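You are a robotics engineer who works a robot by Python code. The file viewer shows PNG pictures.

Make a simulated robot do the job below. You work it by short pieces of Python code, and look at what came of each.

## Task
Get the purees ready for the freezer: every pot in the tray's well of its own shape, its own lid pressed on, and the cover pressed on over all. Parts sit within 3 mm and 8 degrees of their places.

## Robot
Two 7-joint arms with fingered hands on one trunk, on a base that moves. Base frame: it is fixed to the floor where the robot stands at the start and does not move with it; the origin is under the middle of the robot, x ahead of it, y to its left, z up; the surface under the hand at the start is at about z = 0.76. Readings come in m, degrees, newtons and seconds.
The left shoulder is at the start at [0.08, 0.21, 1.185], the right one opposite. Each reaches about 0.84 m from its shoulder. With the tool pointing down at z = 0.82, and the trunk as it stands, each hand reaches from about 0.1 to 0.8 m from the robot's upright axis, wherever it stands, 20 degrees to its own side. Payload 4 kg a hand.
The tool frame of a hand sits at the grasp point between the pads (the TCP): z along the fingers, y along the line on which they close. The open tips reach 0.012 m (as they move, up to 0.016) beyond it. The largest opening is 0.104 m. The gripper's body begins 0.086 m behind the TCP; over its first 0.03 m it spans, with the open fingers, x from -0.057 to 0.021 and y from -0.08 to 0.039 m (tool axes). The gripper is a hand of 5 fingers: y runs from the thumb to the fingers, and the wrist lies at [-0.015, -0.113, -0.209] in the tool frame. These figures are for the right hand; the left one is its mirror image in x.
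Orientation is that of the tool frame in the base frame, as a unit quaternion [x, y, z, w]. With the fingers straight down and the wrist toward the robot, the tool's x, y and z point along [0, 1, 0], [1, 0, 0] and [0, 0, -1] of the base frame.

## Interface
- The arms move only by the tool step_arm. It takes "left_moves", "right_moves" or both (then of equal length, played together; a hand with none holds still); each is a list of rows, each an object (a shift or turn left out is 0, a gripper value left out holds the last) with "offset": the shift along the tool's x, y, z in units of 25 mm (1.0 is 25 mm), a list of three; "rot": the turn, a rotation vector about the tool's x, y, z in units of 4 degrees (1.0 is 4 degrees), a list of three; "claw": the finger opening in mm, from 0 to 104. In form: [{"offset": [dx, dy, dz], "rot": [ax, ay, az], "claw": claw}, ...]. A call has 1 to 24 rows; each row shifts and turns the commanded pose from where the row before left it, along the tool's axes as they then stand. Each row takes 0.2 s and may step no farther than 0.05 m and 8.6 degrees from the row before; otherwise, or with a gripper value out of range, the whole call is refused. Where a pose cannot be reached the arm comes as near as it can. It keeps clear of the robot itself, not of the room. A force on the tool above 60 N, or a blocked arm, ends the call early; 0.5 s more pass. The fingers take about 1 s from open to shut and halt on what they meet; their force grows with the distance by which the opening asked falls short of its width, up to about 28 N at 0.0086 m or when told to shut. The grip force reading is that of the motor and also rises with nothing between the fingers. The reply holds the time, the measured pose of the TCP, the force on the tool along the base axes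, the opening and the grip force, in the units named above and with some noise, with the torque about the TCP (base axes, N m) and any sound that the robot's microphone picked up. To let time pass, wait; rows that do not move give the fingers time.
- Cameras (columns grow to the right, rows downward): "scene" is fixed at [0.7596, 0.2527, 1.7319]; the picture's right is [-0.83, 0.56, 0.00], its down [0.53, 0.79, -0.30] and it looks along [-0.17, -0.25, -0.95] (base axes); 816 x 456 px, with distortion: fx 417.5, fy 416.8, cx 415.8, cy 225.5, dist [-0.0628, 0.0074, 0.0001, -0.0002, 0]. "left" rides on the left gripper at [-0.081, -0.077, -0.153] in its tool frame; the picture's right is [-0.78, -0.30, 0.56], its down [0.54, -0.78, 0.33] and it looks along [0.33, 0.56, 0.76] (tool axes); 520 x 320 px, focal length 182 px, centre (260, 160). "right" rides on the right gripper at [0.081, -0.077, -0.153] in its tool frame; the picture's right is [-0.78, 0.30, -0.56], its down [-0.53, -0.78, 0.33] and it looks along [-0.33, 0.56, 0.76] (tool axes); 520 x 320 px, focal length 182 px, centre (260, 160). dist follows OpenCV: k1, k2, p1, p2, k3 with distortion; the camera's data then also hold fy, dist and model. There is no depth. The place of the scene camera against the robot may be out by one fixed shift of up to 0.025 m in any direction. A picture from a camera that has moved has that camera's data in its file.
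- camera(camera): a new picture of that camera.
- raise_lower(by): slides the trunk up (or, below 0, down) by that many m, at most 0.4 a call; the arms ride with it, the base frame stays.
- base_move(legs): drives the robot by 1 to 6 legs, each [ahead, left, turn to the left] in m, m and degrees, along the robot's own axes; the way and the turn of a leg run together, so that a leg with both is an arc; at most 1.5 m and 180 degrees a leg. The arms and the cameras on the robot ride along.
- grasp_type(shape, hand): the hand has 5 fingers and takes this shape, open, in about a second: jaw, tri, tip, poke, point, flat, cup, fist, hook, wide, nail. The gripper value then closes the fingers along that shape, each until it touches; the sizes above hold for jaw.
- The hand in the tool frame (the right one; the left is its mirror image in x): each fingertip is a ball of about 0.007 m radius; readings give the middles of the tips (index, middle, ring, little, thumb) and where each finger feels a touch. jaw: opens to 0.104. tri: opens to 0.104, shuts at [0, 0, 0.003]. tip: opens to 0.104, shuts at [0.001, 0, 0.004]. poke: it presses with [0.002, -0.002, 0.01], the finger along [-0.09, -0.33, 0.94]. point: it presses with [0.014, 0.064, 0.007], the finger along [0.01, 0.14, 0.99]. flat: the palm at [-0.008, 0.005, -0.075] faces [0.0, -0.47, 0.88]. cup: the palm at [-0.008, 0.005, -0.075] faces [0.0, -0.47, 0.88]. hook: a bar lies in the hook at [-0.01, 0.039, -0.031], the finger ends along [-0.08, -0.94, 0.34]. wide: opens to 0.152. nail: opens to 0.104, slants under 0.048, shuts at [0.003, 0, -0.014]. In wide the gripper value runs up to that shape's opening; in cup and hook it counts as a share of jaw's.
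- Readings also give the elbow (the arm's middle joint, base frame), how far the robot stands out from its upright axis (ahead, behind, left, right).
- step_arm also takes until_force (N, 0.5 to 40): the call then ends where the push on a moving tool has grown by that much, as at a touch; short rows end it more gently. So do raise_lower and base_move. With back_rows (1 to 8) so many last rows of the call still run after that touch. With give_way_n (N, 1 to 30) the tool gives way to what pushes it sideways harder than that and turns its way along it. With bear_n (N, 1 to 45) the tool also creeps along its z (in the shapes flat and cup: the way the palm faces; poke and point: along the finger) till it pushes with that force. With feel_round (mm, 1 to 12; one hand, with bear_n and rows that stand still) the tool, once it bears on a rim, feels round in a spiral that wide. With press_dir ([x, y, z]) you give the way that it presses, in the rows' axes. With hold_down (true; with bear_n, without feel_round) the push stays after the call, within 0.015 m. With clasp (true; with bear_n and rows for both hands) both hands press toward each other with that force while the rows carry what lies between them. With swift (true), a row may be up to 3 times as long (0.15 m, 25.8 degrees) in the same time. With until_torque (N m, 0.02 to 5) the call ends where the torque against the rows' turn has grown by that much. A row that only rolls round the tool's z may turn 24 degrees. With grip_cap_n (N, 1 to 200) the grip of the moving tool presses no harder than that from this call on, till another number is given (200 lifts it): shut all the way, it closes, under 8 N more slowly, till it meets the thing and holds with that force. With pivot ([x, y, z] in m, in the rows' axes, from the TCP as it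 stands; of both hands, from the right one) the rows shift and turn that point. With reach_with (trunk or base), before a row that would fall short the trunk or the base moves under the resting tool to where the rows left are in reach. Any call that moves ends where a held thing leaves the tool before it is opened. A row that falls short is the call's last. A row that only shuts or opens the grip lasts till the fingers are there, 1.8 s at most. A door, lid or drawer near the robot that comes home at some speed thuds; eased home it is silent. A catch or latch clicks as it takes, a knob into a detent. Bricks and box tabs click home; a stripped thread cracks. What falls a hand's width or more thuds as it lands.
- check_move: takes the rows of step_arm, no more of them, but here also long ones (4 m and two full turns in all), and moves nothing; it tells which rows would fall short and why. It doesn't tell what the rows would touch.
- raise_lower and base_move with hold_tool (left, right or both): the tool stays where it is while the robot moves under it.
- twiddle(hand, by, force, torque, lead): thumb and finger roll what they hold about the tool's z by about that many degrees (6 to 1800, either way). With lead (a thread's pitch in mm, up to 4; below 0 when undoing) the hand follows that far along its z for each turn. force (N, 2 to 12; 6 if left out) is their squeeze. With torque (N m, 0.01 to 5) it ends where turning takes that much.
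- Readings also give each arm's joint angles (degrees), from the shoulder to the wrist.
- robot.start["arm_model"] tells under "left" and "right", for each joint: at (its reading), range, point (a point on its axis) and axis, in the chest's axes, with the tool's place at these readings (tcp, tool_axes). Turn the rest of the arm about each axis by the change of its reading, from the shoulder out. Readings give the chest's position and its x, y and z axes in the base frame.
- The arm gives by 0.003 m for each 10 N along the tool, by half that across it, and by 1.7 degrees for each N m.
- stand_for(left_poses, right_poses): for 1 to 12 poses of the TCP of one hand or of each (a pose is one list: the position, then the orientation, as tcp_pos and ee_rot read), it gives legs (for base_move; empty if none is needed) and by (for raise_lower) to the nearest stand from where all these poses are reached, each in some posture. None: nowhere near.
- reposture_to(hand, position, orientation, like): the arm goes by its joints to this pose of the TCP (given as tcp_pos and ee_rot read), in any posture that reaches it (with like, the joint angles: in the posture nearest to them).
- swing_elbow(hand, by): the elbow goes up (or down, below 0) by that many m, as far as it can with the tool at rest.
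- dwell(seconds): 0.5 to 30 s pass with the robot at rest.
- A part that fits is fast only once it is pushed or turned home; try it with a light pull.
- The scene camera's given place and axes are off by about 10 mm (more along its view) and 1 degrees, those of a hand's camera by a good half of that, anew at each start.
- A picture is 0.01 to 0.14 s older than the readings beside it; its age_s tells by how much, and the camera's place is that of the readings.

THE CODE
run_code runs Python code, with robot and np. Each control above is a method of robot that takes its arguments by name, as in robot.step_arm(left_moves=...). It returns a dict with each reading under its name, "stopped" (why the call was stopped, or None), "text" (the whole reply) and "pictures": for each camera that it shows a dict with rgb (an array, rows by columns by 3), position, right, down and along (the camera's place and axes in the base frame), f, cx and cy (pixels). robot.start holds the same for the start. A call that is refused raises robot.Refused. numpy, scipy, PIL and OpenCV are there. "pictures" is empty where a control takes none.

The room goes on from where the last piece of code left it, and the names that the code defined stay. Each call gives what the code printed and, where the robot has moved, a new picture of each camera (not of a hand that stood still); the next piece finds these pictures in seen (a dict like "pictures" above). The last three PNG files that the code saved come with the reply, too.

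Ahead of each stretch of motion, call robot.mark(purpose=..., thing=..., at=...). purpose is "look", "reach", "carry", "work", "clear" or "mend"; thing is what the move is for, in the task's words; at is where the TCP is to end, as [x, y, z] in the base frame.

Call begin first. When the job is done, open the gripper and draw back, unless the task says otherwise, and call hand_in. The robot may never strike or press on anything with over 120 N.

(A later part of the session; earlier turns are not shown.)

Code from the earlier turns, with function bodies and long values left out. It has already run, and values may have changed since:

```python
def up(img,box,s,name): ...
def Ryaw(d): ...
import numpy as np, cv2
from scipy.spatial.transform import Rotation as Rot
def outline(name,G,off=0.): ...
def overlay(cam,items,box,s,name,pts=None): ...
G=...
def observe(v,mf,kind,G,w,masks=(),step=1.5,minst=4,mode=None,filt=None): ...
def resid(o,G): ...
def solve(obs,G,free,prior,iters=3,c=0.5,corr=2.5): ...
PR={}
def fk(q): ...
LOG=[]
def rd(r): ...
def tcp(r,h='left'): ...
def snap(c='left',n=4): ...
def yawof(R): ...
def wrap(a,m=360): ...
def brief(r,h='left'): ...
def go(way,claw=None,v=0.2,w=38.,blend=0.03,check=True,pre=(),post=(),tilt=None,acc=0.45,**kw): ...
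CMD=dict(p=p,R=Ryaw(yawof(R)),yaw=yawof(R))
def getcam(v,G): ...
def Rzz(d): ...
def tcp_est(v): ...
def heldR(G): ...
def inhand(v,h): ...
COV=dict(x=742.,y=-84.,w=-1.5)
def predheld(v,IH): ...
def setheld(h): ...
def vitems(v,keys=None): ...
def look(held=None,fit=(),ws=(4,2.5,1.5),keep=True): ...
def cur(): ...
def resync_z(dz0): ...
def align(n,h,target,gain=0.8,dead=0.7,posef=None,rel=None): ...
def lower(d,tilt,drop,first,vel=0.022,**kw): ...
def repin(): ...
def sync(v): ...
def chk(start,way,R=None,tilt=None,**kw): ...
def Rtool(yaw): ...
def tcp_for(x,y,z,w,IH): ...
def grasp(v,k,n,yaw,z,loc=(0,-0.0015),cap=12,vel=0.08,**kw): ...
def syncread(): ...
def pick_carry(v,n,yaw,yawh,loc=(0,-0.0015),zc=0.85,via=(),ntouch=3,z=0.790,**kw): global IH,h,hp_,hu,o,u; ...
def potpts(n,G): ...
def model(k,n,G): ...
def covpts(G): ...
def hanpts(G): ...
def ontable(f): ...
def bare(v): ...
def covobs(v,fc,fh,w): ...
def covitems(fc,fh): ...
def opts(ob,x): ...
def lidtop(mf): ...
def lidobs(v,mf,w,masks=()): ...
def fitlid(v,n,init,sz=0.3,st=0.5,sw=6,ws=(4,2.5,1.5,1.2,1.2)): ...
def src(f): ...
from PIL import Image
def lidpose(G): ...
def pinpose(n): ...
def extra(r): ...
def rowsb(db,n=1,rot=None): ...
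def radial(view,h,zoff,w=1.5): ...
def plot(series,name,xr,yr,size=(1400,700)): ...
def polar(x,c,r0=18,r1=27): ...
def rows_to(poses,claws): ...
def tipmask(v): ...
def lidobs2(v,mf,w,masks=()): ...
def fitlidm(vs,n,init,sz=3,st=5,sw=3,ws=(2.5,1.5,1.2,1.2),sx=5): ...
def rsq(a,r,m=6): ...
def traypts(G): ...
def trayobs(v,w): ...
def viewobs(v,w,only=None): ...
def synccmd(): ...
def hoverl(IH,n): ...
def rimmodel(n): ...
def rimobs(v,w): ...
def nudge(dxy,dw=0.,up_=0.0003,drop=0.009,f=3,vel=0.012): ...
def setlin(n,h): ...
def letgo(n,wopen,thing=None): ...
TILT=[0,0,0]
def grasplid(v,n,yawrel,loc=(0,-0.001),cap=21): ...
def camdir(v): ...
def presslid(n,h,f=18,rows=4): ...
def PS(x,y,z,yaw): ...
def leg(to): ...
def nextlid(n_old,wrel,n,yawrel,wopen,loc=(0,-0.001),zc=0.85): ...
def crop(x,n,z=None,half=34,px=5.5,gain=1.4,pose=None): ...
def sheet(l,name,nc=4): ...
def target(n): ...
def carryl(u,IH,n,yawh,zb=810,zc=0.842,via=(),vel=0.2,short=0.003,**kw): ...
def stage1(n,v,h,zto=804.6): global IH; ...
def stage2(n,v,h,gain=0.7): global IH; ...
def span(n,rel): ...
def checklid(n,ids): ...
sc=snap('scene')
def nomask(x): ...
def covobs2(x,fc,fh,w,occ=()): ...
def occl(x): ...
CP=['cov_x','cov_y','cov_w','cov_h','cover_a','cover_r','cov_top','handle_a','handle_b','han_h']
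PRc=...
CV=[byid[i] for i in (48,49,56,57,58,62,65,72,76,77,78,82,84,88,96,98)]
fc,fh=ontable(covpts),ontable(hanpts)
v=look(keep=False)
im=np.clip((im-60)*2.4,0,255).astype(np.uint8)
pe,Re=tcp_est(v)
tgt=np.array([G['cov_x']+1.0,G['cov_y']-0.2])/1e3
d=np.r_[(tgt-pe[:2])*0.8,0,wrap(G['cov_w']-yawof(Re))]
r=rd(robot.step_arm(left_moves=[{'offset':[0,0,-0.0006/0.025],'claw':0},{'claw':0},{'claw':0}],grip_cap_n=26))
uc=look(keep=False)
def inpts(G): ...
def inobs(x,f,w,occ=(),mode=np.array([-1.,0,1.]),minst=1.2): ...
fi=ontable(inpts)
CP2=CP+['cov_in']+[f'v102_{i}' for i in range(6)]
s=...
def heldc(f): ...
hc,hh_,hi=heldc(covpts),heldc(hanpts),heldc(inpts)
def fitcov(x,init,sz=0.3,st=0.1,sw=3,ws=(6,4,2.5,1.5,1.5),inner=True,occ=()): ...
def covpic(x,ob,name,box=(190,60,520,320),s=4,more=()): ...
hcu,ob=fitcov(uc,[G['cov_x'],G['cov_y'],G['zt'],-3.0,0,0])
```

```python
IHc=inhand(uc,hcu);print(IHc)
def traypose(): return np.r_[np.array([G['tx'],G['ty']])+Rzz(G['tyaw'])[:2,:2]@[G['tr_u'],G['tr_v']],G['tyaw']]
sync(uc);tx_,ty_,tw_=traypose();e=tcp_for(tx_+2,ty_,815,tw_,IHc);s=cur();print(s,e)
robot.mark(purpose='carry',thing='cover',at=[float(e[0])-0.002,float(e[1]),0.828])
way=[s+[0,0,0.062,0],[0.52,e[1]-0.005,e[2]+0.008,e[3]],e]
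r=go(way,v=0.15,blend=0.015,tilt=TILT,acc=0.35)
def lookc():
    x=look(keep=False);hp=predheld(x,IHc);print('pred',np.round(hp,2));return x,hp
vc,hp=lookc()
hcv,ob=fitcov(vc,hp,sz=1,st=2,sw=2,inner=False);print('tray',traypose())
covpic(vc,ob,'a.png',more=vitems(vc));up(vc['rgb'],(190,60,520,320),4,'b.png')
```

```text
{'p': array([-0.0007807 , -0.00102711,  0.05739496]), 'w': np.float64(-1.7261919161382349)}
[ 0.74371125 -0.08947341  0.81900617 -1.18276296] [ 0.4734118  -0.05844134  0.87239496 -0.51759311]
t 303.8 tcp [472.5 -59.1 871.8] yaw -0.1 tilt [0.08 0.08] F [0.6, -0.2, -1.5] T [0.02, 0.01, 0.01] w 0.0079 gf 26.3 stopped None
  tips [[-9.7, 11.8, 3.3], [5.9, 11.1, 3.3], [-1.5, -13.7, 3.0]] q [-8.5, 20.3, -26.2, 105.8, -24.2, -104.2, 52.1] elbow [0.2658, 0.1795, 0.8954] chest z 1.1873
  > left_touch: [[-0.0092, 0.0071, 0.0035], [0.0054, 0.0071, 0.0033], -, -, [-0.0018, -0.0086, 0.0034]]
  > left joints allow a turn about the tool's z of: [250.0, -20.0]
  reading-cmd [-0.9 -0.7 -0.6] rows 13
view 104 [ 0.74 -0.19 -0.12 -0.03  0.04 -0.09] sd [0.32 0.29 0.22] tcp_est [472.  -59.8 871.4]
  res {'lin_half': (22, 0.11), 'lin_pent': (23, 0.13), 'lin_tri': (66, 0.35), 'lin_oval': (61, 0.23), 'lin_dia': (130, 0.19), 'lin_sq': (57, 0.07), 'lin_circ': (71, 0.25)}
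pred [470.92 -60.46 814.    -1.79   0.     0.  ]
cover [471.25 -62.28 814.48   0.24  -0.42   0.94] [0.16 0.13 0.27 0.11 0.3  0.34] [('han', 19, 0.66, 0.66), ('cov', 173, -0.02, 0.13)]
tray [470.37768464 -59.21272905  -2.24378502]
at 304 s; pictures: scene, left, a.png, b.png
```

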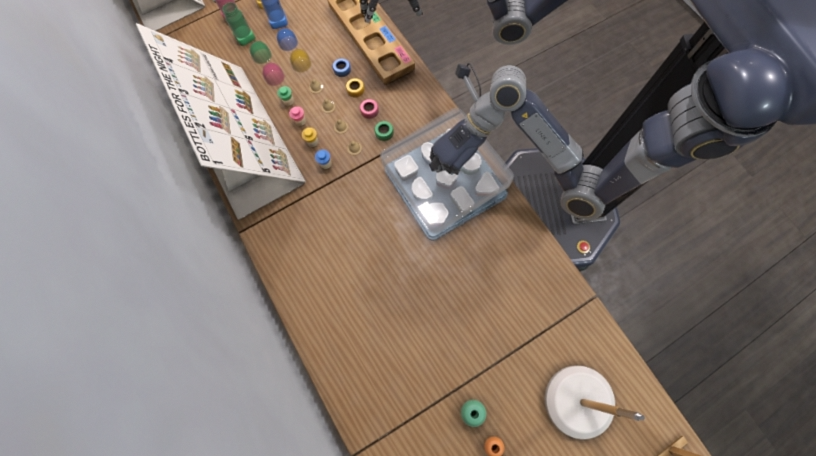

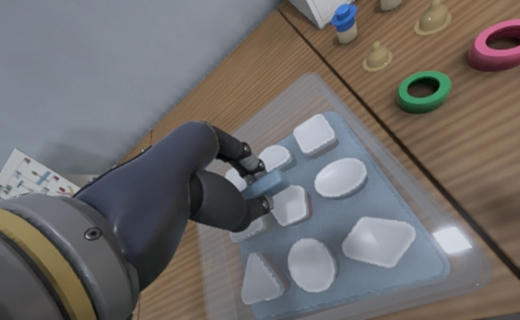

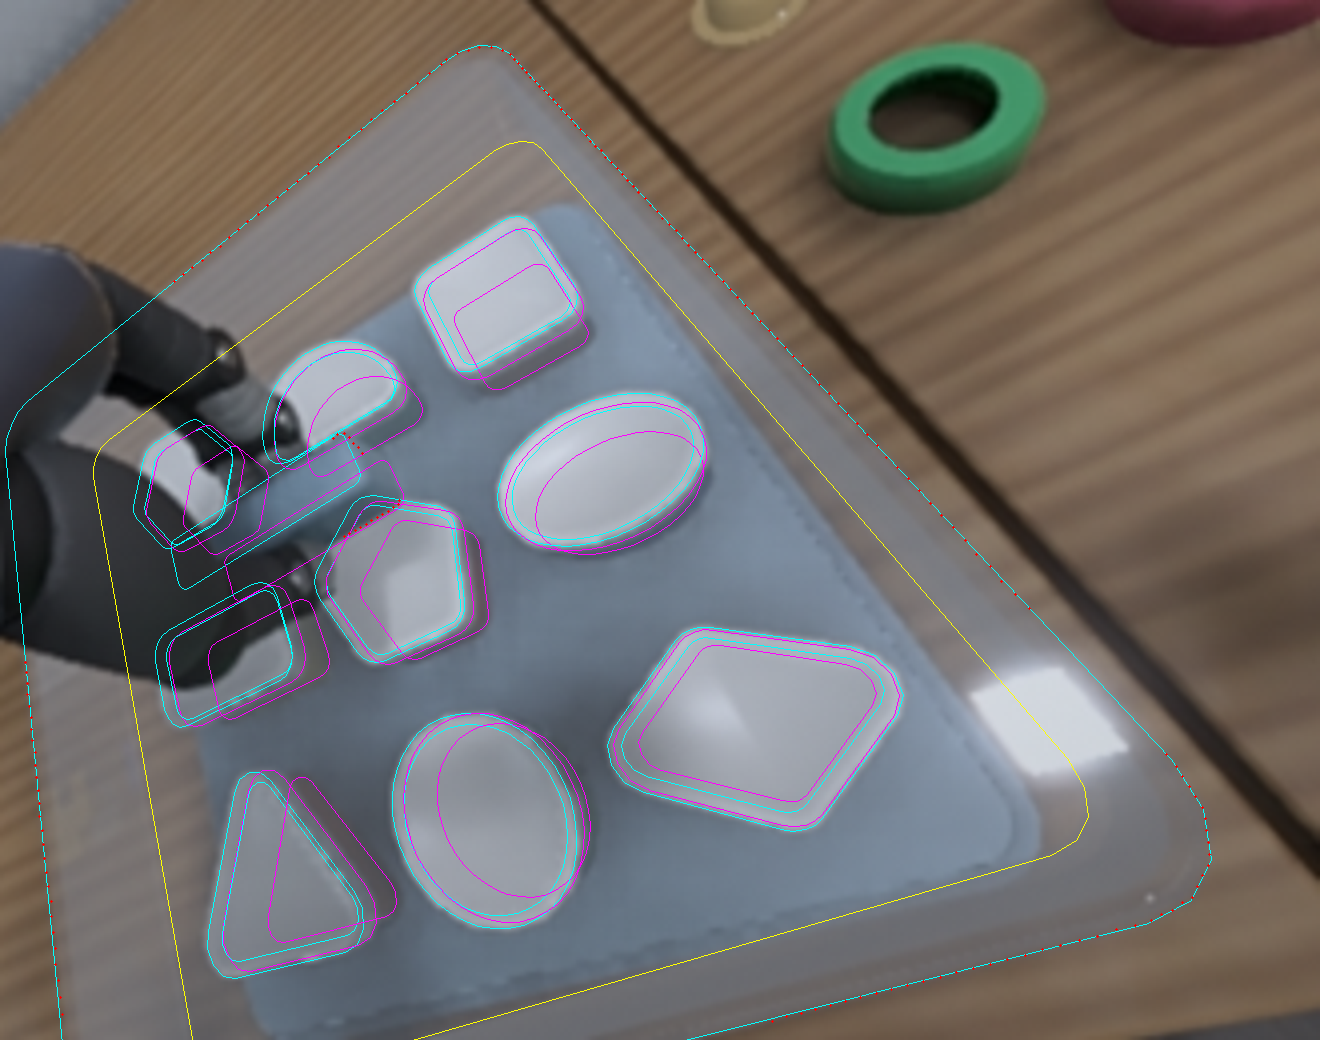

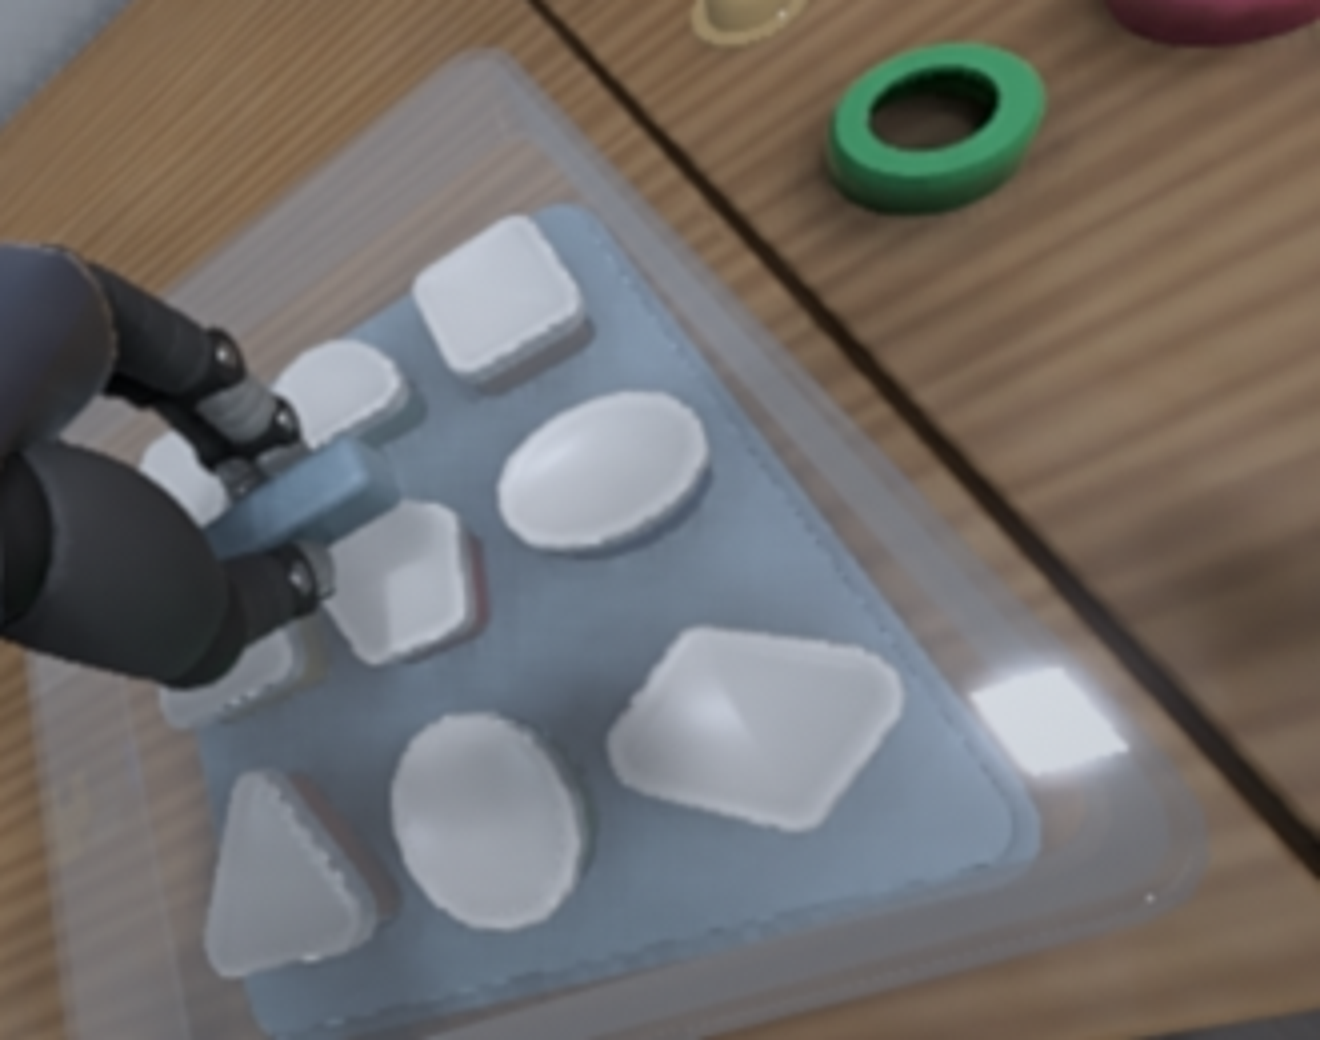

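```python
import inspect
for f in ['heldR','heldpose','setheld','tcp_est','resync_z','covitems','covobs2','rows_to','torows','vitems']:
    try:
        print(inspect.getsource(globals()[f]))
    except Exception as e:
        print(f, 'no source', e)
IHc=inhand(vc,hcv);print(IHc)
vc2,hp=lookc()
h2,ob=fitcov(vc2,np.r_[hp[:4],hcv[4:]],sz=0.6,st=0.8,sw=2,ws=(2.5,1.5,1.5),inner=False)
covpic(vc2,ob,'cov_a.png',more=vitems(vc2))
print(traypose())
print(LOG[-1]['text'])
```

```text
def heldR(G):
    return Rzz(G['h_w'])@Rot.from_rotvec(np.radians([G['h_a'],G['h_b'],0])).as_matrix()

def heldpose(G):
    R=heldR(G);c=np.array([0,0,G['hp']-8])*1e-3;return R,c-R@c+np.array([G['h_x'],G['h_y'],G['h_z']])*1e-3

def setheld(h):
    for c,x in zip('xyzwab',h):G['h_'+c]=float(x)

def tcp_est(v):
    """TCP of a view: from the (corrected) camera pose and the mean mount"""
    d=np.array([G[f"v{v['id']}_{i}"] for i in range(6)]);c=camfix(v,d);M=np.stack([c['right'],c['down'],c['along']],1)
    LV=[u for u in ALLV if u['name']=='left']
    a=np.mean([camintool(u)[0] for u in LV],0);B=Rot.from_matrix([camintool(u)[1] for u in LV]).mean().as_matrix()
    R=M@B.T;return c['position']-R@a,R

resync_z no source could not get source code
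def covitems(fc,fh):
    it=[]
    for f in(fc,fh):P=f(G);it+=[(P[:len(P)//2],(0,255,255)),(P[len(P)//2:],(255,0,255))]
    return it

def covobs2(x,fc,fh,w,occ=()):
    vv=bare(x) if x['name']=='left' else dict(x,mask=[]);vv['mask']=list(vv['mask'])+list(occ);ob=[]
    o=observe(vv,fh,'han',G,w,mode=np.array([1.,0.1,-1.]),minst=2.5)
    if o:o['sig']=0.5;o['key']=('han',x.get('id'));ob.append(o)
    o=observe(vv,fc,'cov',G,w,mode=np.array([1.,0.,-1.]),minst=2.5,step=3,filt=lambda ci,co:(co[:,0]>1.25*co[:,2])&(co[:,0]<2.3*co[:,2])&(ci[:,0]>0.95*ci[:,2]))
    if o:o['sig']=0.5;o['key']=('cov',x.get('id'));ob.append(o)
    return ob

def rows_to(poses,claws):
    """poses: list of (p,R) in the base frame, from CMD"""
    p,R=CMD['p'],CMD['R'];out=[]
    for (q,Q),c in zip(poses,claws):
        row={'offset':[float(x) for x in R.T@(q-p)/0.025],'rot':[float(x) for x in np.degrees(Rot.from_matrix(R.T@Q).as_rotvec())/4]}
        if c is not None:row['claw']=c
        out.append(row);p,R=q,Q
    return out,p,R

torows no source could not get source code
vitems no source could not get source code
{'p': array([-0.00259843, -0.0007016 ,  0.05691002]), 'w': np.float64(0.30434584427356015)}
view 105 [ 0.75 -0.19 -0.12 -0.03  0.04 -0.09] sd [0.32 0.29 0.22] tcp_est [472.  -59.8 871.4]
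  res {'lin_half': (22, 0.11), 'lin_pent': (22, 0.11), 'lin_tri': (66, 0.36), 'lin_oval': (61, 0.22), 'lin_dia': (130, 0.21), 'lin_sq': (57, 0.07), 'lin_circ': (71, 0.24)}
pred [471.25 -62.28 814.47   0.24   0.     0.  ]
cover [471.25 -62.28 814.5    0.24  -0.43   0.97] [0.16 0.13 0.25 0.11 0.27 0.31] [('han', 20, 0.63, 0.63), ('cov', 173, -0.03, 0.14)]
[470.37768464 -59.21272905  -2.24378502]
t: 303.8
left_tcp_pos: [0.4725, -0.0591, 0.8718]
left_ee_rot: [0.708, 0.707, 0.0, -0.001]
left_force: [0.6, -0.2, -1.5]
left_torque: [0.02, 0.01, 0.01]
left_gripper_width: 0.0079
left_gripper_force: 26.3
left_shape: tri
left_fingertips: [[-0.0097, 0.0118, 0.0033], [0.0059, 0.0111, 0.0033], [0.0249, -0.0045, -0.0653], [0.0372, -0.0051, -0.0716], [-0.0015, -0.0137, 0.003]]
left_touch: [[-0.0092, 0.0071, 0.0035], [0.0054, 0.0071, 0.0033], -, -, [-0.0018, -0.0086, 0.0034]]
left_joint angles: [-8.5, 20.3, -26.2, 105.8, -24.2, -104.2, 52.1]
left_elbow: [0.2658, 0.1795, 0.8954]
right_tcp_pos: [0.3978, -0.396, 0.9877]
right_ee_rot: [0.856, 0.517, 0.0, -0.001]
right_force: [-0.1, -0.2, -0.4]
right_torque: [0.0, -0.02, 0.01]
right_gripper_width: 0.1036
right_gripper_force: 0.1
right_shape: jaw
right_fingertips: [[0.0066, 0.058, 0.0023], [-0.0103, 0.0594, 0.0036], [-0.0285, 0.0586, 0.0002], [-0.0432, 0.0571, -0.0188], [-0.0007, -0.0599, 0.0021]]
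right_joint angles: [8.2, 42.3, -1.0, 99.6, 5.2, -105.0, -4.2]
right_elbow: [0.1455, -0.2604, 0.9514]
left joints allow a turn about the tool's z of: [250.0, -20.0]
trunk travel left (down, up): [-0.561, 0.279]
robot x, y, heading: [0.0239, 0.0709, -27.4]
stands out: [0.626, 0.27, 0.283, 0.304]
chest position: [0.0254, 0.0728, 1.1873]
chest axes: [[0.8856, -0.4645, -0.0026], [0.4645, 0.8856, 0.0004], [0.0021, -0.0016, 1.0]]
at 304 s; pictures: cov_a.png
```

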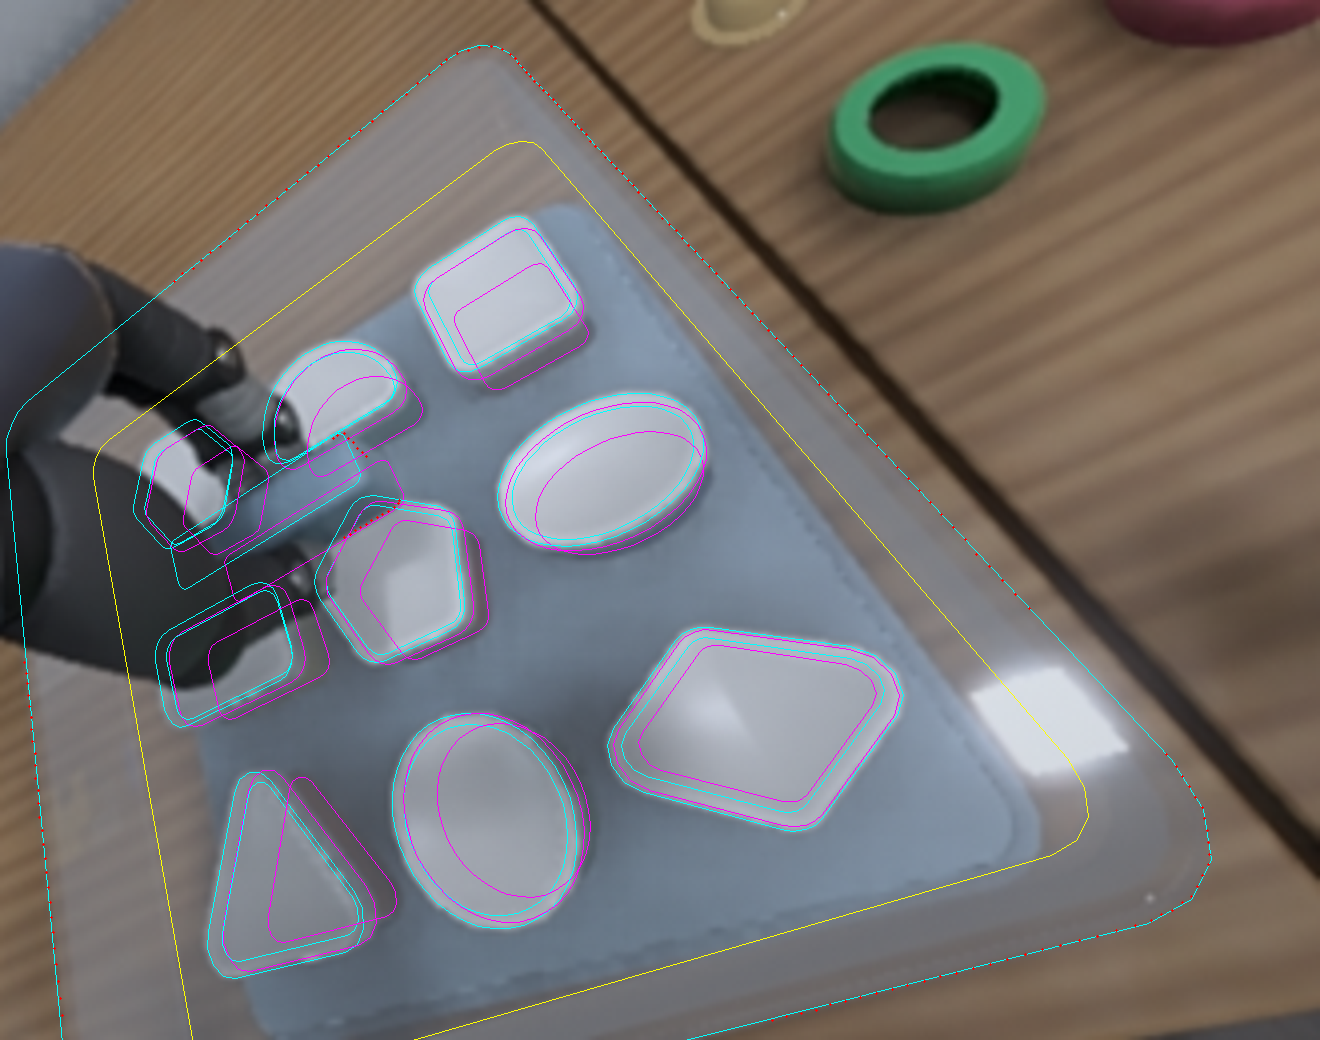

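```python
posec=lambda G:(heldR(G),np.array([G['h_x'],G['h_y'],G['h_z']])/1e3)
IHc=inhand(vc2,h2)
d,tilt,zb=align('sq',h2,traypose(),gain=0.8,dead=0.2,posef=posec,rel=vc2)
robot.mark(purpose='carry',thing='cover',at=[float(CMD['p'][0]+d[0]),float(CMD['p'][1]+d[1]),0.828])
dz=lower(d,tilt,(zb-781)/1e3,0.005,vel=0.025,until_force=3);print('dropped',dz);print(extra(LOG[-1]))
vc3,hp=lookc()
h3,ob=fitcov(vc3,np.r_[hp[:4],0,0],sz=0.6,st=0.8,sw=2,ws=(3,2.5,1.5,1.5),inner=False)
covpic(vc3,ob,'cov_b.png',more=vitems(vc3))
print(traypose())
```

```text
corr [-1.4   2.78  0.02 -2.48] tilt [-0.6  0.3 -0. ]
t 305.9 tcp [471.9 -56.5 838.5] yaw -2.6 tilt [-0.89  0.1 ] F [0.2, 0.2, -1.4] T [-0.03, 0.01, -0.01] w 0.0079 gf 26.1 stopped None
  tips [[-6.4, 13.4, 3.9], [9.5, 10.4, 4.4], [-1.5, -13.7, 3.0]] q [-7.0, 14.5, -26.9, 104.5, -25.6, -95.9, 51.6] elbow [0.2461, 0.1975, 0.8902] chest z 1.1873
  > left_touch: [[-0.0087, 0.0092, 0.0041], [0.0084, 0.0073, 0.0047], -, -, [-0.0028, -0.0078, 0.003]]
  > left joints allow a turn about the tool's z of: [250.0, -160.0]
dropped 33.3
[]
view 106 [-1.38 -0.96 -0.7   0.01 -0.01 -0.  ] sd [0.27 0.24 0.17] tcp_est [471.3 -57.5 839. ]
  res {'lin_half': (22, 0.17), 'lin_pent': (13, 0.5), 'lin_tri': (65, 0.35), 'lin_oval': (65, 0.2), 'lin_dia': (153, 0.2), 'lin_sq': (60, 0.1), 'lin_circ': (78, 0.27), 'tray_x': (21, 1.57)}
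pred [471.25 -59.9  782.07  -2.38   0.     0.  ]
cover [469.98 -58.78 781.64   5.08   0.06   1.37] [0.19 0.13 0.27 0.13 0.29 0.3 ] [('han', 25, 1.09, 1.09), ('cov', 145, 0.02, 0.14)]
[470.37768464 -59.21272905  -2.24378502]
at 306 s; pictures: scene, left, cov_b.png
```

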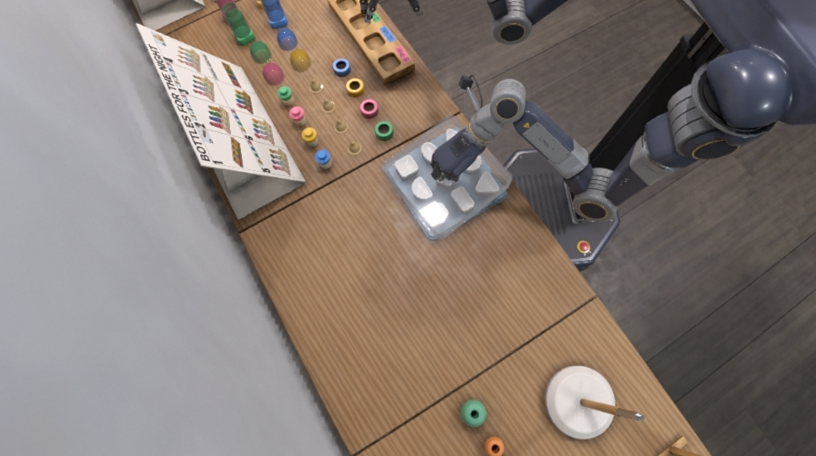

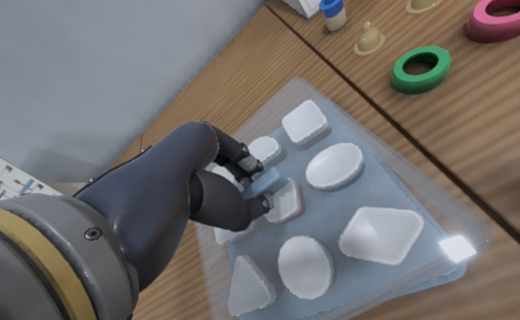

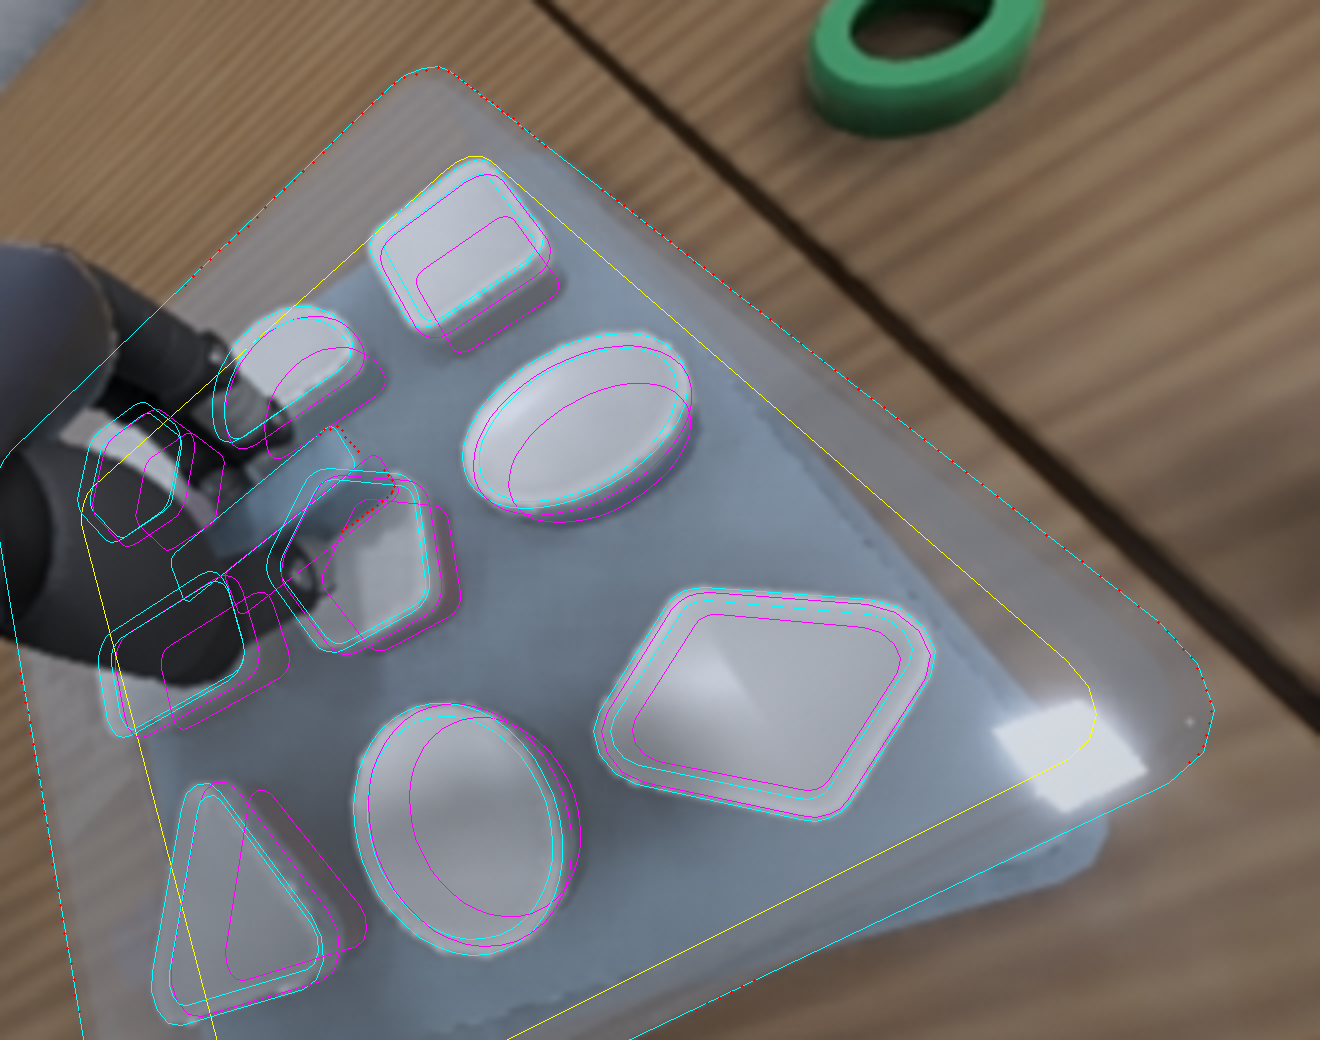

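```python
last=None
for r in LOG[-22:]:
    if 'left_fingertips' in r:
        T=np.array(r['left_fingertips'])[[0,1,4]]*1e3
        if last==r['t']: continue
        last=r['t']
        print(r['t'],np.round(np.array(r['left_tcp_pos'])*1e3,1),T.round(1).tolist(),r['left_gripper_force'],r['left_gripper_width'],r['left_force'],r['left_torque'],'ang',round(np.degrees(np.arctan2(T[1,1]-T[0,1],T[1,0]-T[0,0])),1))
print([k for k in G if k.startswith('c_') or k.startswith('cv') or k.startswith('co')])
```

```text
269.4 [551.8 224.5 771.5] [[-9.4, 29.2, 4.4], [8.1, 28.4, 4.1], [-0.5, -32.9, 2.2]] 21.0 0.0439 [0.3, 0.1, 2.1] [-0.04, 0.05, 0.0] ang -2.6
272.5 [399.1  22.  820.4] [[-9.4, 29.2, 4.4], [8.1, 28.4, 4.1], [-0.5, -32.9, 2.2]] 21.4 0.0436 [0.1, 0.3, -0.4] [0.01, 0.0, -0.02] ang -2.6
273.4 [401.1  20.2 815.6] [[-9.4, 29.2, 4.4], [8.1, 28.4, 4.1], [-1.5, -32.9, 3.7]] 21.4 0.0429 [0.7, -0.4, -0.6] [-0.03, 0.02, 0.0] ang -2.6
274.5 [401.5  21.3 814.3] [[-9.4, 29.2, 4.4], [8.1, 28.4, 4.1], [-1.5, -32.9, 3.7]] 20.8 0.0426 [-0.2, 1.0, 1.7] [0.02, 0.01, 0.02] ang -2.6
275.7 [399.7  19.7 814.2] [[-9.4, 29.2, 4.4], [8.1, 28.4, 4.1], [-1.5, -32.9, 3.7]] 20.7 0.0426 [0.0, -0.2, 0.7] [0.04, 0.05, 0.02] ang -2.6
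276.7 [400.2  19.4 808.3] [[-9.4, 29.2, 4.4], [8.1, 28.4, 4.1], [-1.5, -32.9, 3.7]] 20.8 0.0425 [-0.6, 0.1, 0.1] [0.01, -0.02, 0.04] ang -2.6
277.2 [400.1  19.2 808.3] [[-9.4, 29.2, 4.4], [8.1, 28.4, 4.1], [-1.5, -32.9, 3.7]] 21.5 0.0425 [0.4, 0.1, -0.1] [-0.03, 0.0, -0.02] ang -2.6
278.4 [401.2  19.  805.7] [[-9.4, 29.2, 4.4], [8.6, 28.9, 3.7], [-0.7, -34.4, 3.0]] 21.2 0.0432 [-2.3, 0.7, 16.5] [0.08, 0.07, 0.02] ang -1.0
279.3 [401.   20.  805.4] [[-9.3, 34.6, 4.2], [8.2, 33.8, 3.9], [-1.0, -39.3, 2.8]] 0.0 0.0565 [-0.6, -0.3, 1.0] [-0.03, -0.02, 0.04] ang -2.6
281.7 [385.8 295.  792.5] [[-8.6, 39.2, 4.3], [7.7, 39.0, 4.4], [0.3, -39.7, 3.2]] 0.2 0.0625 [-0.1, 0.8, 0.0] [-0.01, -0.02, -0.01] ang -0.7
283.7 [385.4 296.  771.9] [[-8.6, 39.2, 4.3], [8.8, 39.1, 4.0], [0.3, -39.7, 3.2]] 0.1 0.0629 [0.4, -0.8, 0.3] [-0.03, -0.01, 0.02] ang -0.3
285.0 [385.  296.2 771.9] [[-8.8, 29.8, 3.8], [8.4, 31.3, 3.1], [0.0, -32.0, 2.3]] 21.2 0.0468 [0.0, -0.5, 0.2] [0.0, -0.01, 0.02] ang 5.0
288.1 [469.4 -53.5 819.9] [[-7.6, 30.2, 4.3], [9.2, 29.6, 3.1], [0.0, -32.0, 2.3]] 21.1 0.0443 [-0.3, 0.9, -0.3] [-0.02, 0.02, 0.01] ang -2.0
289.0 [467.5 -59.  816.1] [[-7.6, 30.2, 4.3], [9.2, 29.6, 3.1], [0.0, -32.0, 2.3]] 21.0 0.0442 [-1.6, 0.2, 0.2] [-0.01, -0.01, -0.04] ang -2.0
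290.7 [468.4 -58.7 809.3] [[-7.6, 30.2, 4.3], [8.4, 31.0, 3.3], [0.0, -32.0, 2.3]] 21.0 0.0442 [-0.5, 0.0, 0.7] [0.0, -0.02, -0.01] ang 2.9
291.9 [468.4 -59.  806.6] [[-8.2, 29.2, 4.5], [9.5, 30.0, 3.2], [0.0, -32.0, 2.3]] 20.7 0.0448 [-0.4, 1.7, 18.0] [0.16, 0.21, -0.02] ang 2.6
292.7 [466.8 -59.  807.5] [[-8.7, 33.3, 4.1], [9.7, 33.8, 3.7], [0.1, -35.6, 1.8]] 0.1 0.0539 [-0.6, 0.3, -0.9] [0.0, -0.02, 0.01] ang 1.6
295.5 [745.8 -90.5 846.6] [[-8.1, 22.1, 4.0], [8.9, 22.2, 4.5], [-0.1, -22.2, 3.3]] 0.1 0.0282 [-0.6, 0.6, 0.3] [-0.03, -0.03, 0.01] ang 0.3
297.6 [742.8 -90.6 817.3] [[-8.1, 22.1, 4.0], [8.9, 22.2, 4.5], [-0.1, -22.2, 3.3]] 0.1 0.0286 [1.1, 0.7, 1.1] [0.01, 0.04, 0.03] ang 0.3
300.2 [744.5 -89.8 819.5] [[-9.1, 10.8, 4.4], [8.3, 11.5, 2.3], [-0.3, -12.7, 2.6]] 25.9 0.009 [-0.8, -0.3, -0.5] [0.01, -0.03, 0.03] ang 2.3
303.8 [472.5 -59.1 871.8] [[-9.7, 11.8, 3.3], [5.9, 11.1, 3.3], [-1.5, -13.7, 3.0]] 26.3 0.0079 [0.6, -0.2, -1.5] [0.02, 0.01, 0.01] ang -2.6
305.9 [471.9 -56.5 838.5] [[-6.4, 13.4, 3.9], [9.5, 10.4, 4.4], [-1.5, -13.7, 3.0]] 26.1 0.0079 [0.2, 0.2, -1.4] [-0.03, 0.01, -0.01] ang -10.7
['cover_a', 'cover_r', 'cov_x', 'cov_y', 'cov_w', 'cov_h', 'cov_top', 'cov_in']
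at 306 s; pictures: none, as the robot has not moved
```

```python
print({k:round(G[k],2) for k in ['cover_a','cover_r','cov_x','cov_y','cov_w','cov_h','cov_top','cov_in']})
vc4,hp=lookc()
h4,ob=fitcov(vc4,h3,sz=0.6,st=0.8,sw=2,ws=(3,2.5,1.5,1.5),inner=False)
r=LOG[-1];print(r['t'],r['left_fingertips'],r['left_force'],r['left_torque'])
it=vitems(vc4)
def clear(h):
    out=[]
    for P,c in it:
        P=np.array(P)*1e3
        if P[:,2].max()<800: continue
        Q=(P[:,:2]-h[:2])@Rzz(h[3])[:2,:2]
        out.append((np.round(P[:,:2].mean(0)).tolist(),round(P[:,2].mean()),round(113.4-np.abs(Q).max(),1)))
    return sorted(out,key=lambda a:a[2])[:6]
print(clear(h4))
tp=traypose();print(clear(np.r_[tp[:2],0,tp[2]]))
s=snap('scene')
print(type(s))
```

```text
{'cover_a': np.float64(116.78), 'cover_r': np.float64(17.18), 'cov_x': np.float64(743.39), 'cov_y': np.float64(-90.69), 'cov_w': np.float64(-1.44), 'cov_h': np.float64(43.79), 'cov_top': np.float64(1.49), 'cov_in': np.float64(112.13)}
view 107 [-1.39 -0.96 -0.7   0.01 -0.01 -0.  ] sd [0.27 0.24 0.17] tcp_est [471.3 -57.5 839. ]
  res {'lin_half': (22, 0.17), 'lin_pent': (14, 0.5), 'lin_tri': (66, 0.36), 'lin_oval': (64, 0.2), 'lin_dia': (153, 0.19), 'lin_sq': (60, 0.1), 'lin_circ': (78, 0.27), 'tray_x': (19, 1.56)}
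pred [471.26 -59.89 782.09  -2.38   0.     0.  ]
cover [469.97 -58.79 781.61   5.05  -0.05   1.62] [0.19 0.13 0.27 0.13 0.29 0.31] [('han', 23, 0.89, 0.89), ('cov', 144, 0.0, 0.13)]
305.9 [[-0.0064, 0.0134, 0.0039], [0.0095, 0.0104, 0.0044], [0.0249, -0.0045, -0.0653], [0.0372, -0.0051, -0.0716], [-0.0015, -0.0137, 0.003]] [0.2, 0.2, -1.4] [-0.03, 0.01, -0.01]
[([401.0, 15.0], 806, np.float64(3.0)), ([546.0, 10.0], 806, np.float64(6.1)), ([401.0, 15.0], 802, np.float64(6.3)), ([539.0, -134.0], 806, np.float64(7.3)), ([545.0, 10.0], 802, np.float64(9.6)), ([539.0, -134.0], 802, np.float64(10.3))]
[([396.0, -128.0], 806, np.float64(8.4)), ([397.0, -129.0], 802, np.float64(11.1)), ([467.0, -131.0], 806, np.float64(11.4)), ([473.0, 13.0], 806, np.float64(11.7)), ([401.0, 15.0], 806, np.float64(12.3)), ([467.0, -131.0], 802, np.float64(14.0))]
<class 'dict'>
at 306 s; pictures: none, as the robot has not moved
```

```python
def glide(d,tilt,N=8,dz=0.,**kw):
    """smooth change of the commanded pose by d (x,y,z,yaw) to the given tilt"""
    p0,R0=CMD['p'],CMD['R'];yaw=CMD['yaw']+d[3]
    R1=Ryaw(yaw)@Rot.from_rotvec(np.radians(tilt)).as_matrix();p1=p0+d[:3]+[0,0,dz]
    rv=Rot.from_matrix(R0.T@R1).as_rotvec();S=[0.5-0.5*np.cos(np.pi*(k+1)/N) for k in range(N)]
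    rows,p,R=rows_to([(p0+(p1-p0)*s,R0@Rot.from_rotvec(rv*s).as_matrix()) for s in S],[None]*N)
    z0=tcp(LOG[-1])[0][2];dz0=z0-p0[2]
    r=rd(robot.step_arm(left_moves=rows,**kw));CMD.update(p=p,R=R,yaw=yaw);brief(r);print(extra(r))
    if r['stopped']:resync_z(dz0)
    return r
IHc=inhand(vc4,h4)
d,tilt,zb=align('sq',h4,traypose(),gain=0.6,dead=0.2,posef=posec,rel=vc4)
r=glide(d,tilt,N=8,until_force=3)
vc5,hp=lookc()
h5,ob=fitcov(vc5,np.r_[hp[:4],0,0.6],sz=0.6,st=0.8,sw=5,ws=(8,6,4,3,2.5,1.5,1.5),inner=False)
covpic(vc5,ob,'cov_c.png',more=vitems(vc5))
print(traypose())
```

```text
corr [-0.29 -0.6   0.02 -7.3 ] tilt [-1.5  0.4 -0. ]
t 307.8 tcp [471.7 -56.9 838.1] yaw -10.0 tilt [-1.5   0.54] F [0.0, 0.0, -1.3] T [0.01, -0.03, 0.05] w 0.0085 gf 26.0 stopped None
  tips [[-6.4, 13.4, 3.9], [9.9, 12.2, 4.2], [-0.5, -13.4, 3.0]] q [-5.0, 12.2, -26.8, 106.6, -23.5, -91.2, 44.0] elbow [0.2369, 0.2035, 0.8876] chest z 1.1873
  > left_touch: [[-0.0073, 0.0091, 0.0051], [0.0096, 0.0073, 0.0043], -, -, [0.0001, -0.0077, 0.0034]]
  > left joints allow a turn about the tool's z of: [240.0, -40.0]
[]
view 108 [-0.03 -0.85 -0.4  -0.1  -0.01 -0.03] sd [0.28 0.25 0.18] tcp_est [471.6 -58.1 838.7]
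  res {'lin_half': (16, 0.3), 'lin_pent': (12, 0.7), 'lin_tri': (43, 0.44), 'lin_rect': (13, 0.41), 'lin_oval': (61, 0.45), 'lin_dia': (149, 0.36), 'lin_sq': (56, 0.13), 'lin_circ': (84, 0.21)}
pred [470.77 -59.15 781.32  -2.12   0.     0.  ]
cover [470.7  -58.21 781.43  -5.85   0.25   1.16] [0.14 0.13 0.25 0.11 0.28 0.3 ] [('han', 24, 1.09, 1.09), ('cov', 173, -0.01, 0.13)]
[470.37768464 -59.21272905  -2.24378502]
at 308 s; pictures: scene, left, cov_c.png
```

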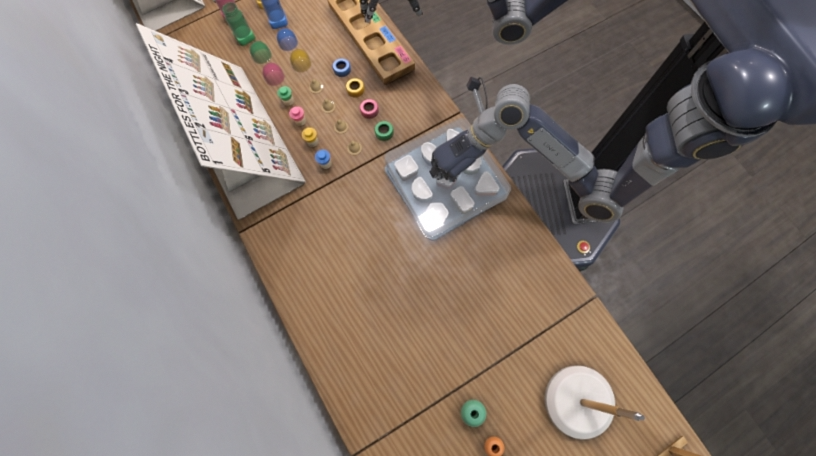

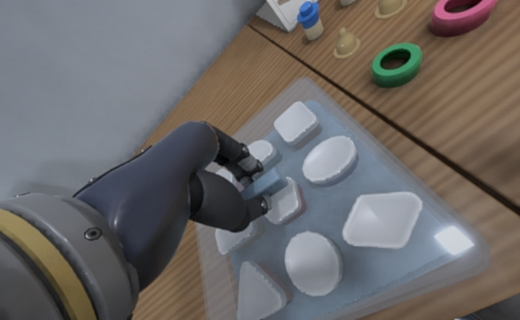

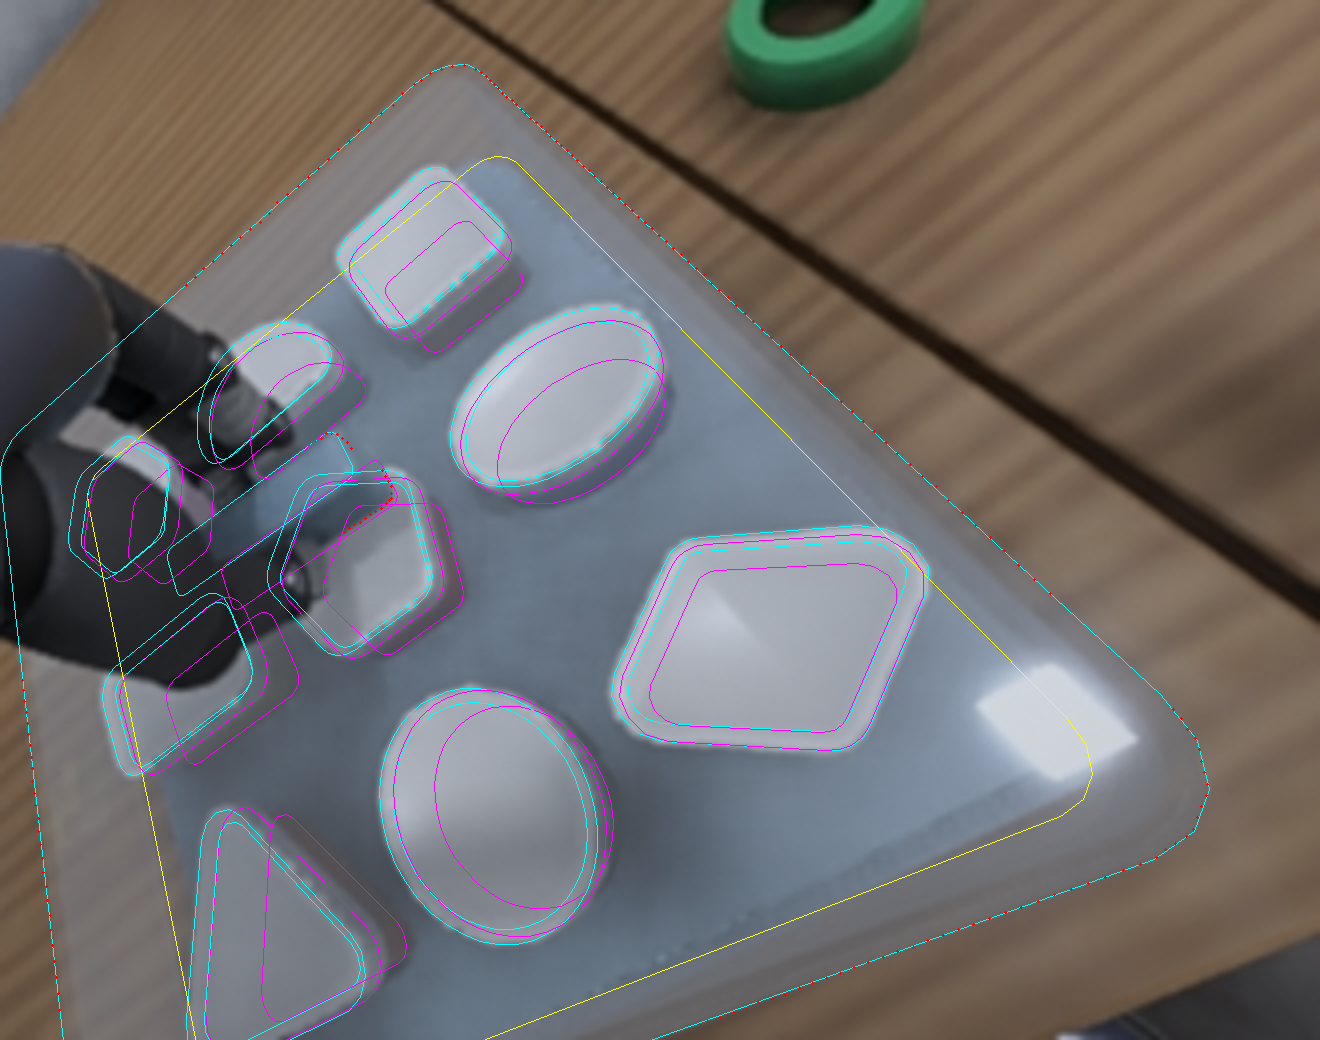

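```python
def fitrel(x,h0,**k):
    return fitcov(x,h0,sz=0.6,st=0.8,sw=5,ws=(8,6,4,3,2.5,1.5,1.5),inner=False)
IHc=inhand(vc5,h5);hprev=h5
for k in range(2):
    r=rd(robot.dwell(seconds=0.5));brief(r)
    v_,hp=lookc();hprev,ob=fitrel(v_,hprev)
vc6,h6=v_,hprev
```

```text
t 308.4 tcp [472.1 -56.8 838.2] yaw -9.9 tilt [-1.5   0.54] F [0.3, -0.1, -1.7] T [0.0, -0.02, 0.07] w 0.0086 gf 25.9 stopped None
  tips [[-6.4, 13.4, 3.9], [9.9, 12.2, 4.2], [-0.5, -13.4, 3.0]] q [-5.0, 12.2, -26.8, 106.6, -23.5, -91.3, 44.0] elbow [0.2356, 0.2056, 0.8871] chest z 1.1873
  > left_mean force: [-0.26, -0.49, -1.51]
  > left_touch: [[-0.0067, 0.0079, 0.0048], [0.0099, 0.0086, 0.0038], -, -, [0.0001, -0.0081, 0.0032]]
view 109 [-0.2  -0.12  0.22 -0.    0.    0.01] sd [0.28 0.3  0.18] tcp_est [471.9 -57.6 838.2]
  res {'lin_half': (16, 0.15), 'lin_pent': (14, 0.33), 'lin_tri': (43, 0.37), 'lin_rect': (12, 0.28), 'lin_oval': (61, 0.18), 'lin_dia': (73, 0.35), 'lin_sq': (57, 0.15), 'lin_circ': (84, 0.22)}
pred [471.12 -57.68 780.88  -5.89   0.     0.  ]
cover [470.88 -57.87 781.15  -6.73  -0.39   1.6 ] [0.17 0.13 0.26 0.13 0.28 0.31] [('han', 25, 0.89, 0.89), ('cov', 164, -0.01, 0.12)]
t 309.0 tcp [472.1 -56.8 838.2] yaw -9.9 tilt [-1.5   0.54] F [0.1, 0.2, -2.4] T [-0.05, -0.01, 0.05] w 0.0086 gf 26.5 stopped None
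  tips [[-6.4, 13.4, 3.9], [9.9, 12.2, 4.2], [-0.5, -13.4, 3.0]] q [-5.0, 12.3, -26.8, 106.6, -23.5, -91.3, 44.0] elbow [0.2356, 0.2056, 0.8871] chest z 1.1873
  > left_mean force: [0.07, -0.79, -1.6]
  > left_touch: [[-0.0067, 0.0088, 0.0039], [0.0103, 0.0079, 0.0038], -, -, [0.001, -0.008, 0.0032]]
view 110 [-0.22 -0.15  0.23  0.    0.    0.02] sd [0.28 0.3  0.19] tcp_est [471.9 -57.6 838.2]
  res {'lin_half': (16, 0.16), 'lin_pent': (14, 0.31), 'lin_tri': (42, 0.37), 'lin_rect': (13, 0.28), 'lin_oval': (61, 0.2), 'lin_dia': (71, 0.35), 'lin_sq': (57, 0.19), 'lin_circ': (84, 0.22)}
pred [471.12 -57.66 780.87  -5.87   0.     0.  ]
cover [470.88 -57.88 781.2   -6.78  -0.51   1.79] [0.17 0.13 0.26 0.13 0.28 0.31] [('han', 24, 0.81, 0.81), ('cov', 164, -0.03, 0.11)]
at 309 s; pictures: scene
```

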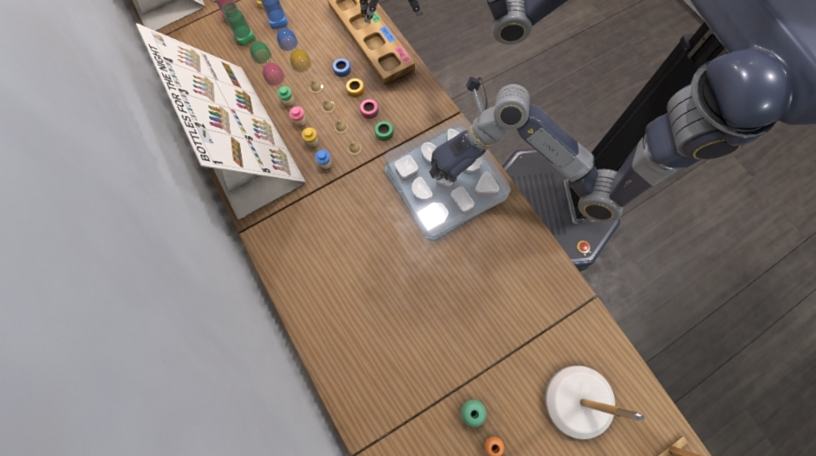

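```python
tp=traypose()
d=np.r_[(tp[0]-h6[0])*0.6/1e3,(tp[1]-h6[1])*0.6/1e3,0,6.0]
tilt=np.degrees(Rot.from_matrix(Ryaw(CMD['yaw']).T@CMD['R']).as_rotvec());print(tilt)
IHc=inhand(vc6,h6)
r=glide(d,tilt,N=7,until_force=3,grip_cap_n=13)
vc7,hp=lookc()
h7,ob=fitrel(vc7,np.r_[hp[:4],0,1.0])
covpic(vc7,ob,'cov_d.png',more=vitems(vc7))
print(traypose())
```

```text
[-1.46562717  0.42950288 -0.00549367]
t 310.8 tcp [468.9 -57.2 838.3] yaw -4.1 tilt [-1.44  0.54] F [0.9, -0.5, -2.2] T [0.01, -0.01, 0.03] w 0.0102 gf 13.1 stopped None
  tips [[-8.8, 10.5, 3.3], [9.7, 12.8, 4.2], [2.3, -14.2, 3.0]] q [-7.1, 13.9, -27.0, 104.9, -26.0, -95.0, 50.5] elbow [0.2399, 0.1985, 0.8915] chest z 1.1873
  > left_touch: [[-0.0078, 0.0072, 0.0044], [0.0102, 0.0081, 0.0045], -, -, [0.0017, -0.0085, 0.0034]]
  > left joints allow a turn about the tool's z of: [250.0, -160.0]
[]
view 111 [ 0.03 -0.67 -0.53  0.05 -0.02 -0.01] sd [0.29 0.29 0.22] tcp_est [470.2 -58.5 838.7]
  res {'lin_half': (20, 0.12), 'lin_pent': (14, 0.34), 'lin_tri': (60, 0.41), 'lin_rect': (6, 0.43), 'lin_oval': (62, 0.2), 'lin_dia': (6, 0.97), 'lin_sq': (60, 0.16), 'lin_circ': (81, 0.24), 'tray_x': (15, 0.36)}
pred [469.09 -58.9  781.72  -1.06   0.     0.  ]
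cover [469.62 -59.67 781.57  -8.37  -1.66   0.73] [0.16 0.16 0.25 0.1  0.25 0.29] [('han', 24, 0.63, 0.63), ('cov', 145, 0.02, 0.11)]
[470.37768464 -59.21272905  -2.24378502]
at 311 s; pictures: scene, left, cov_d.png
```

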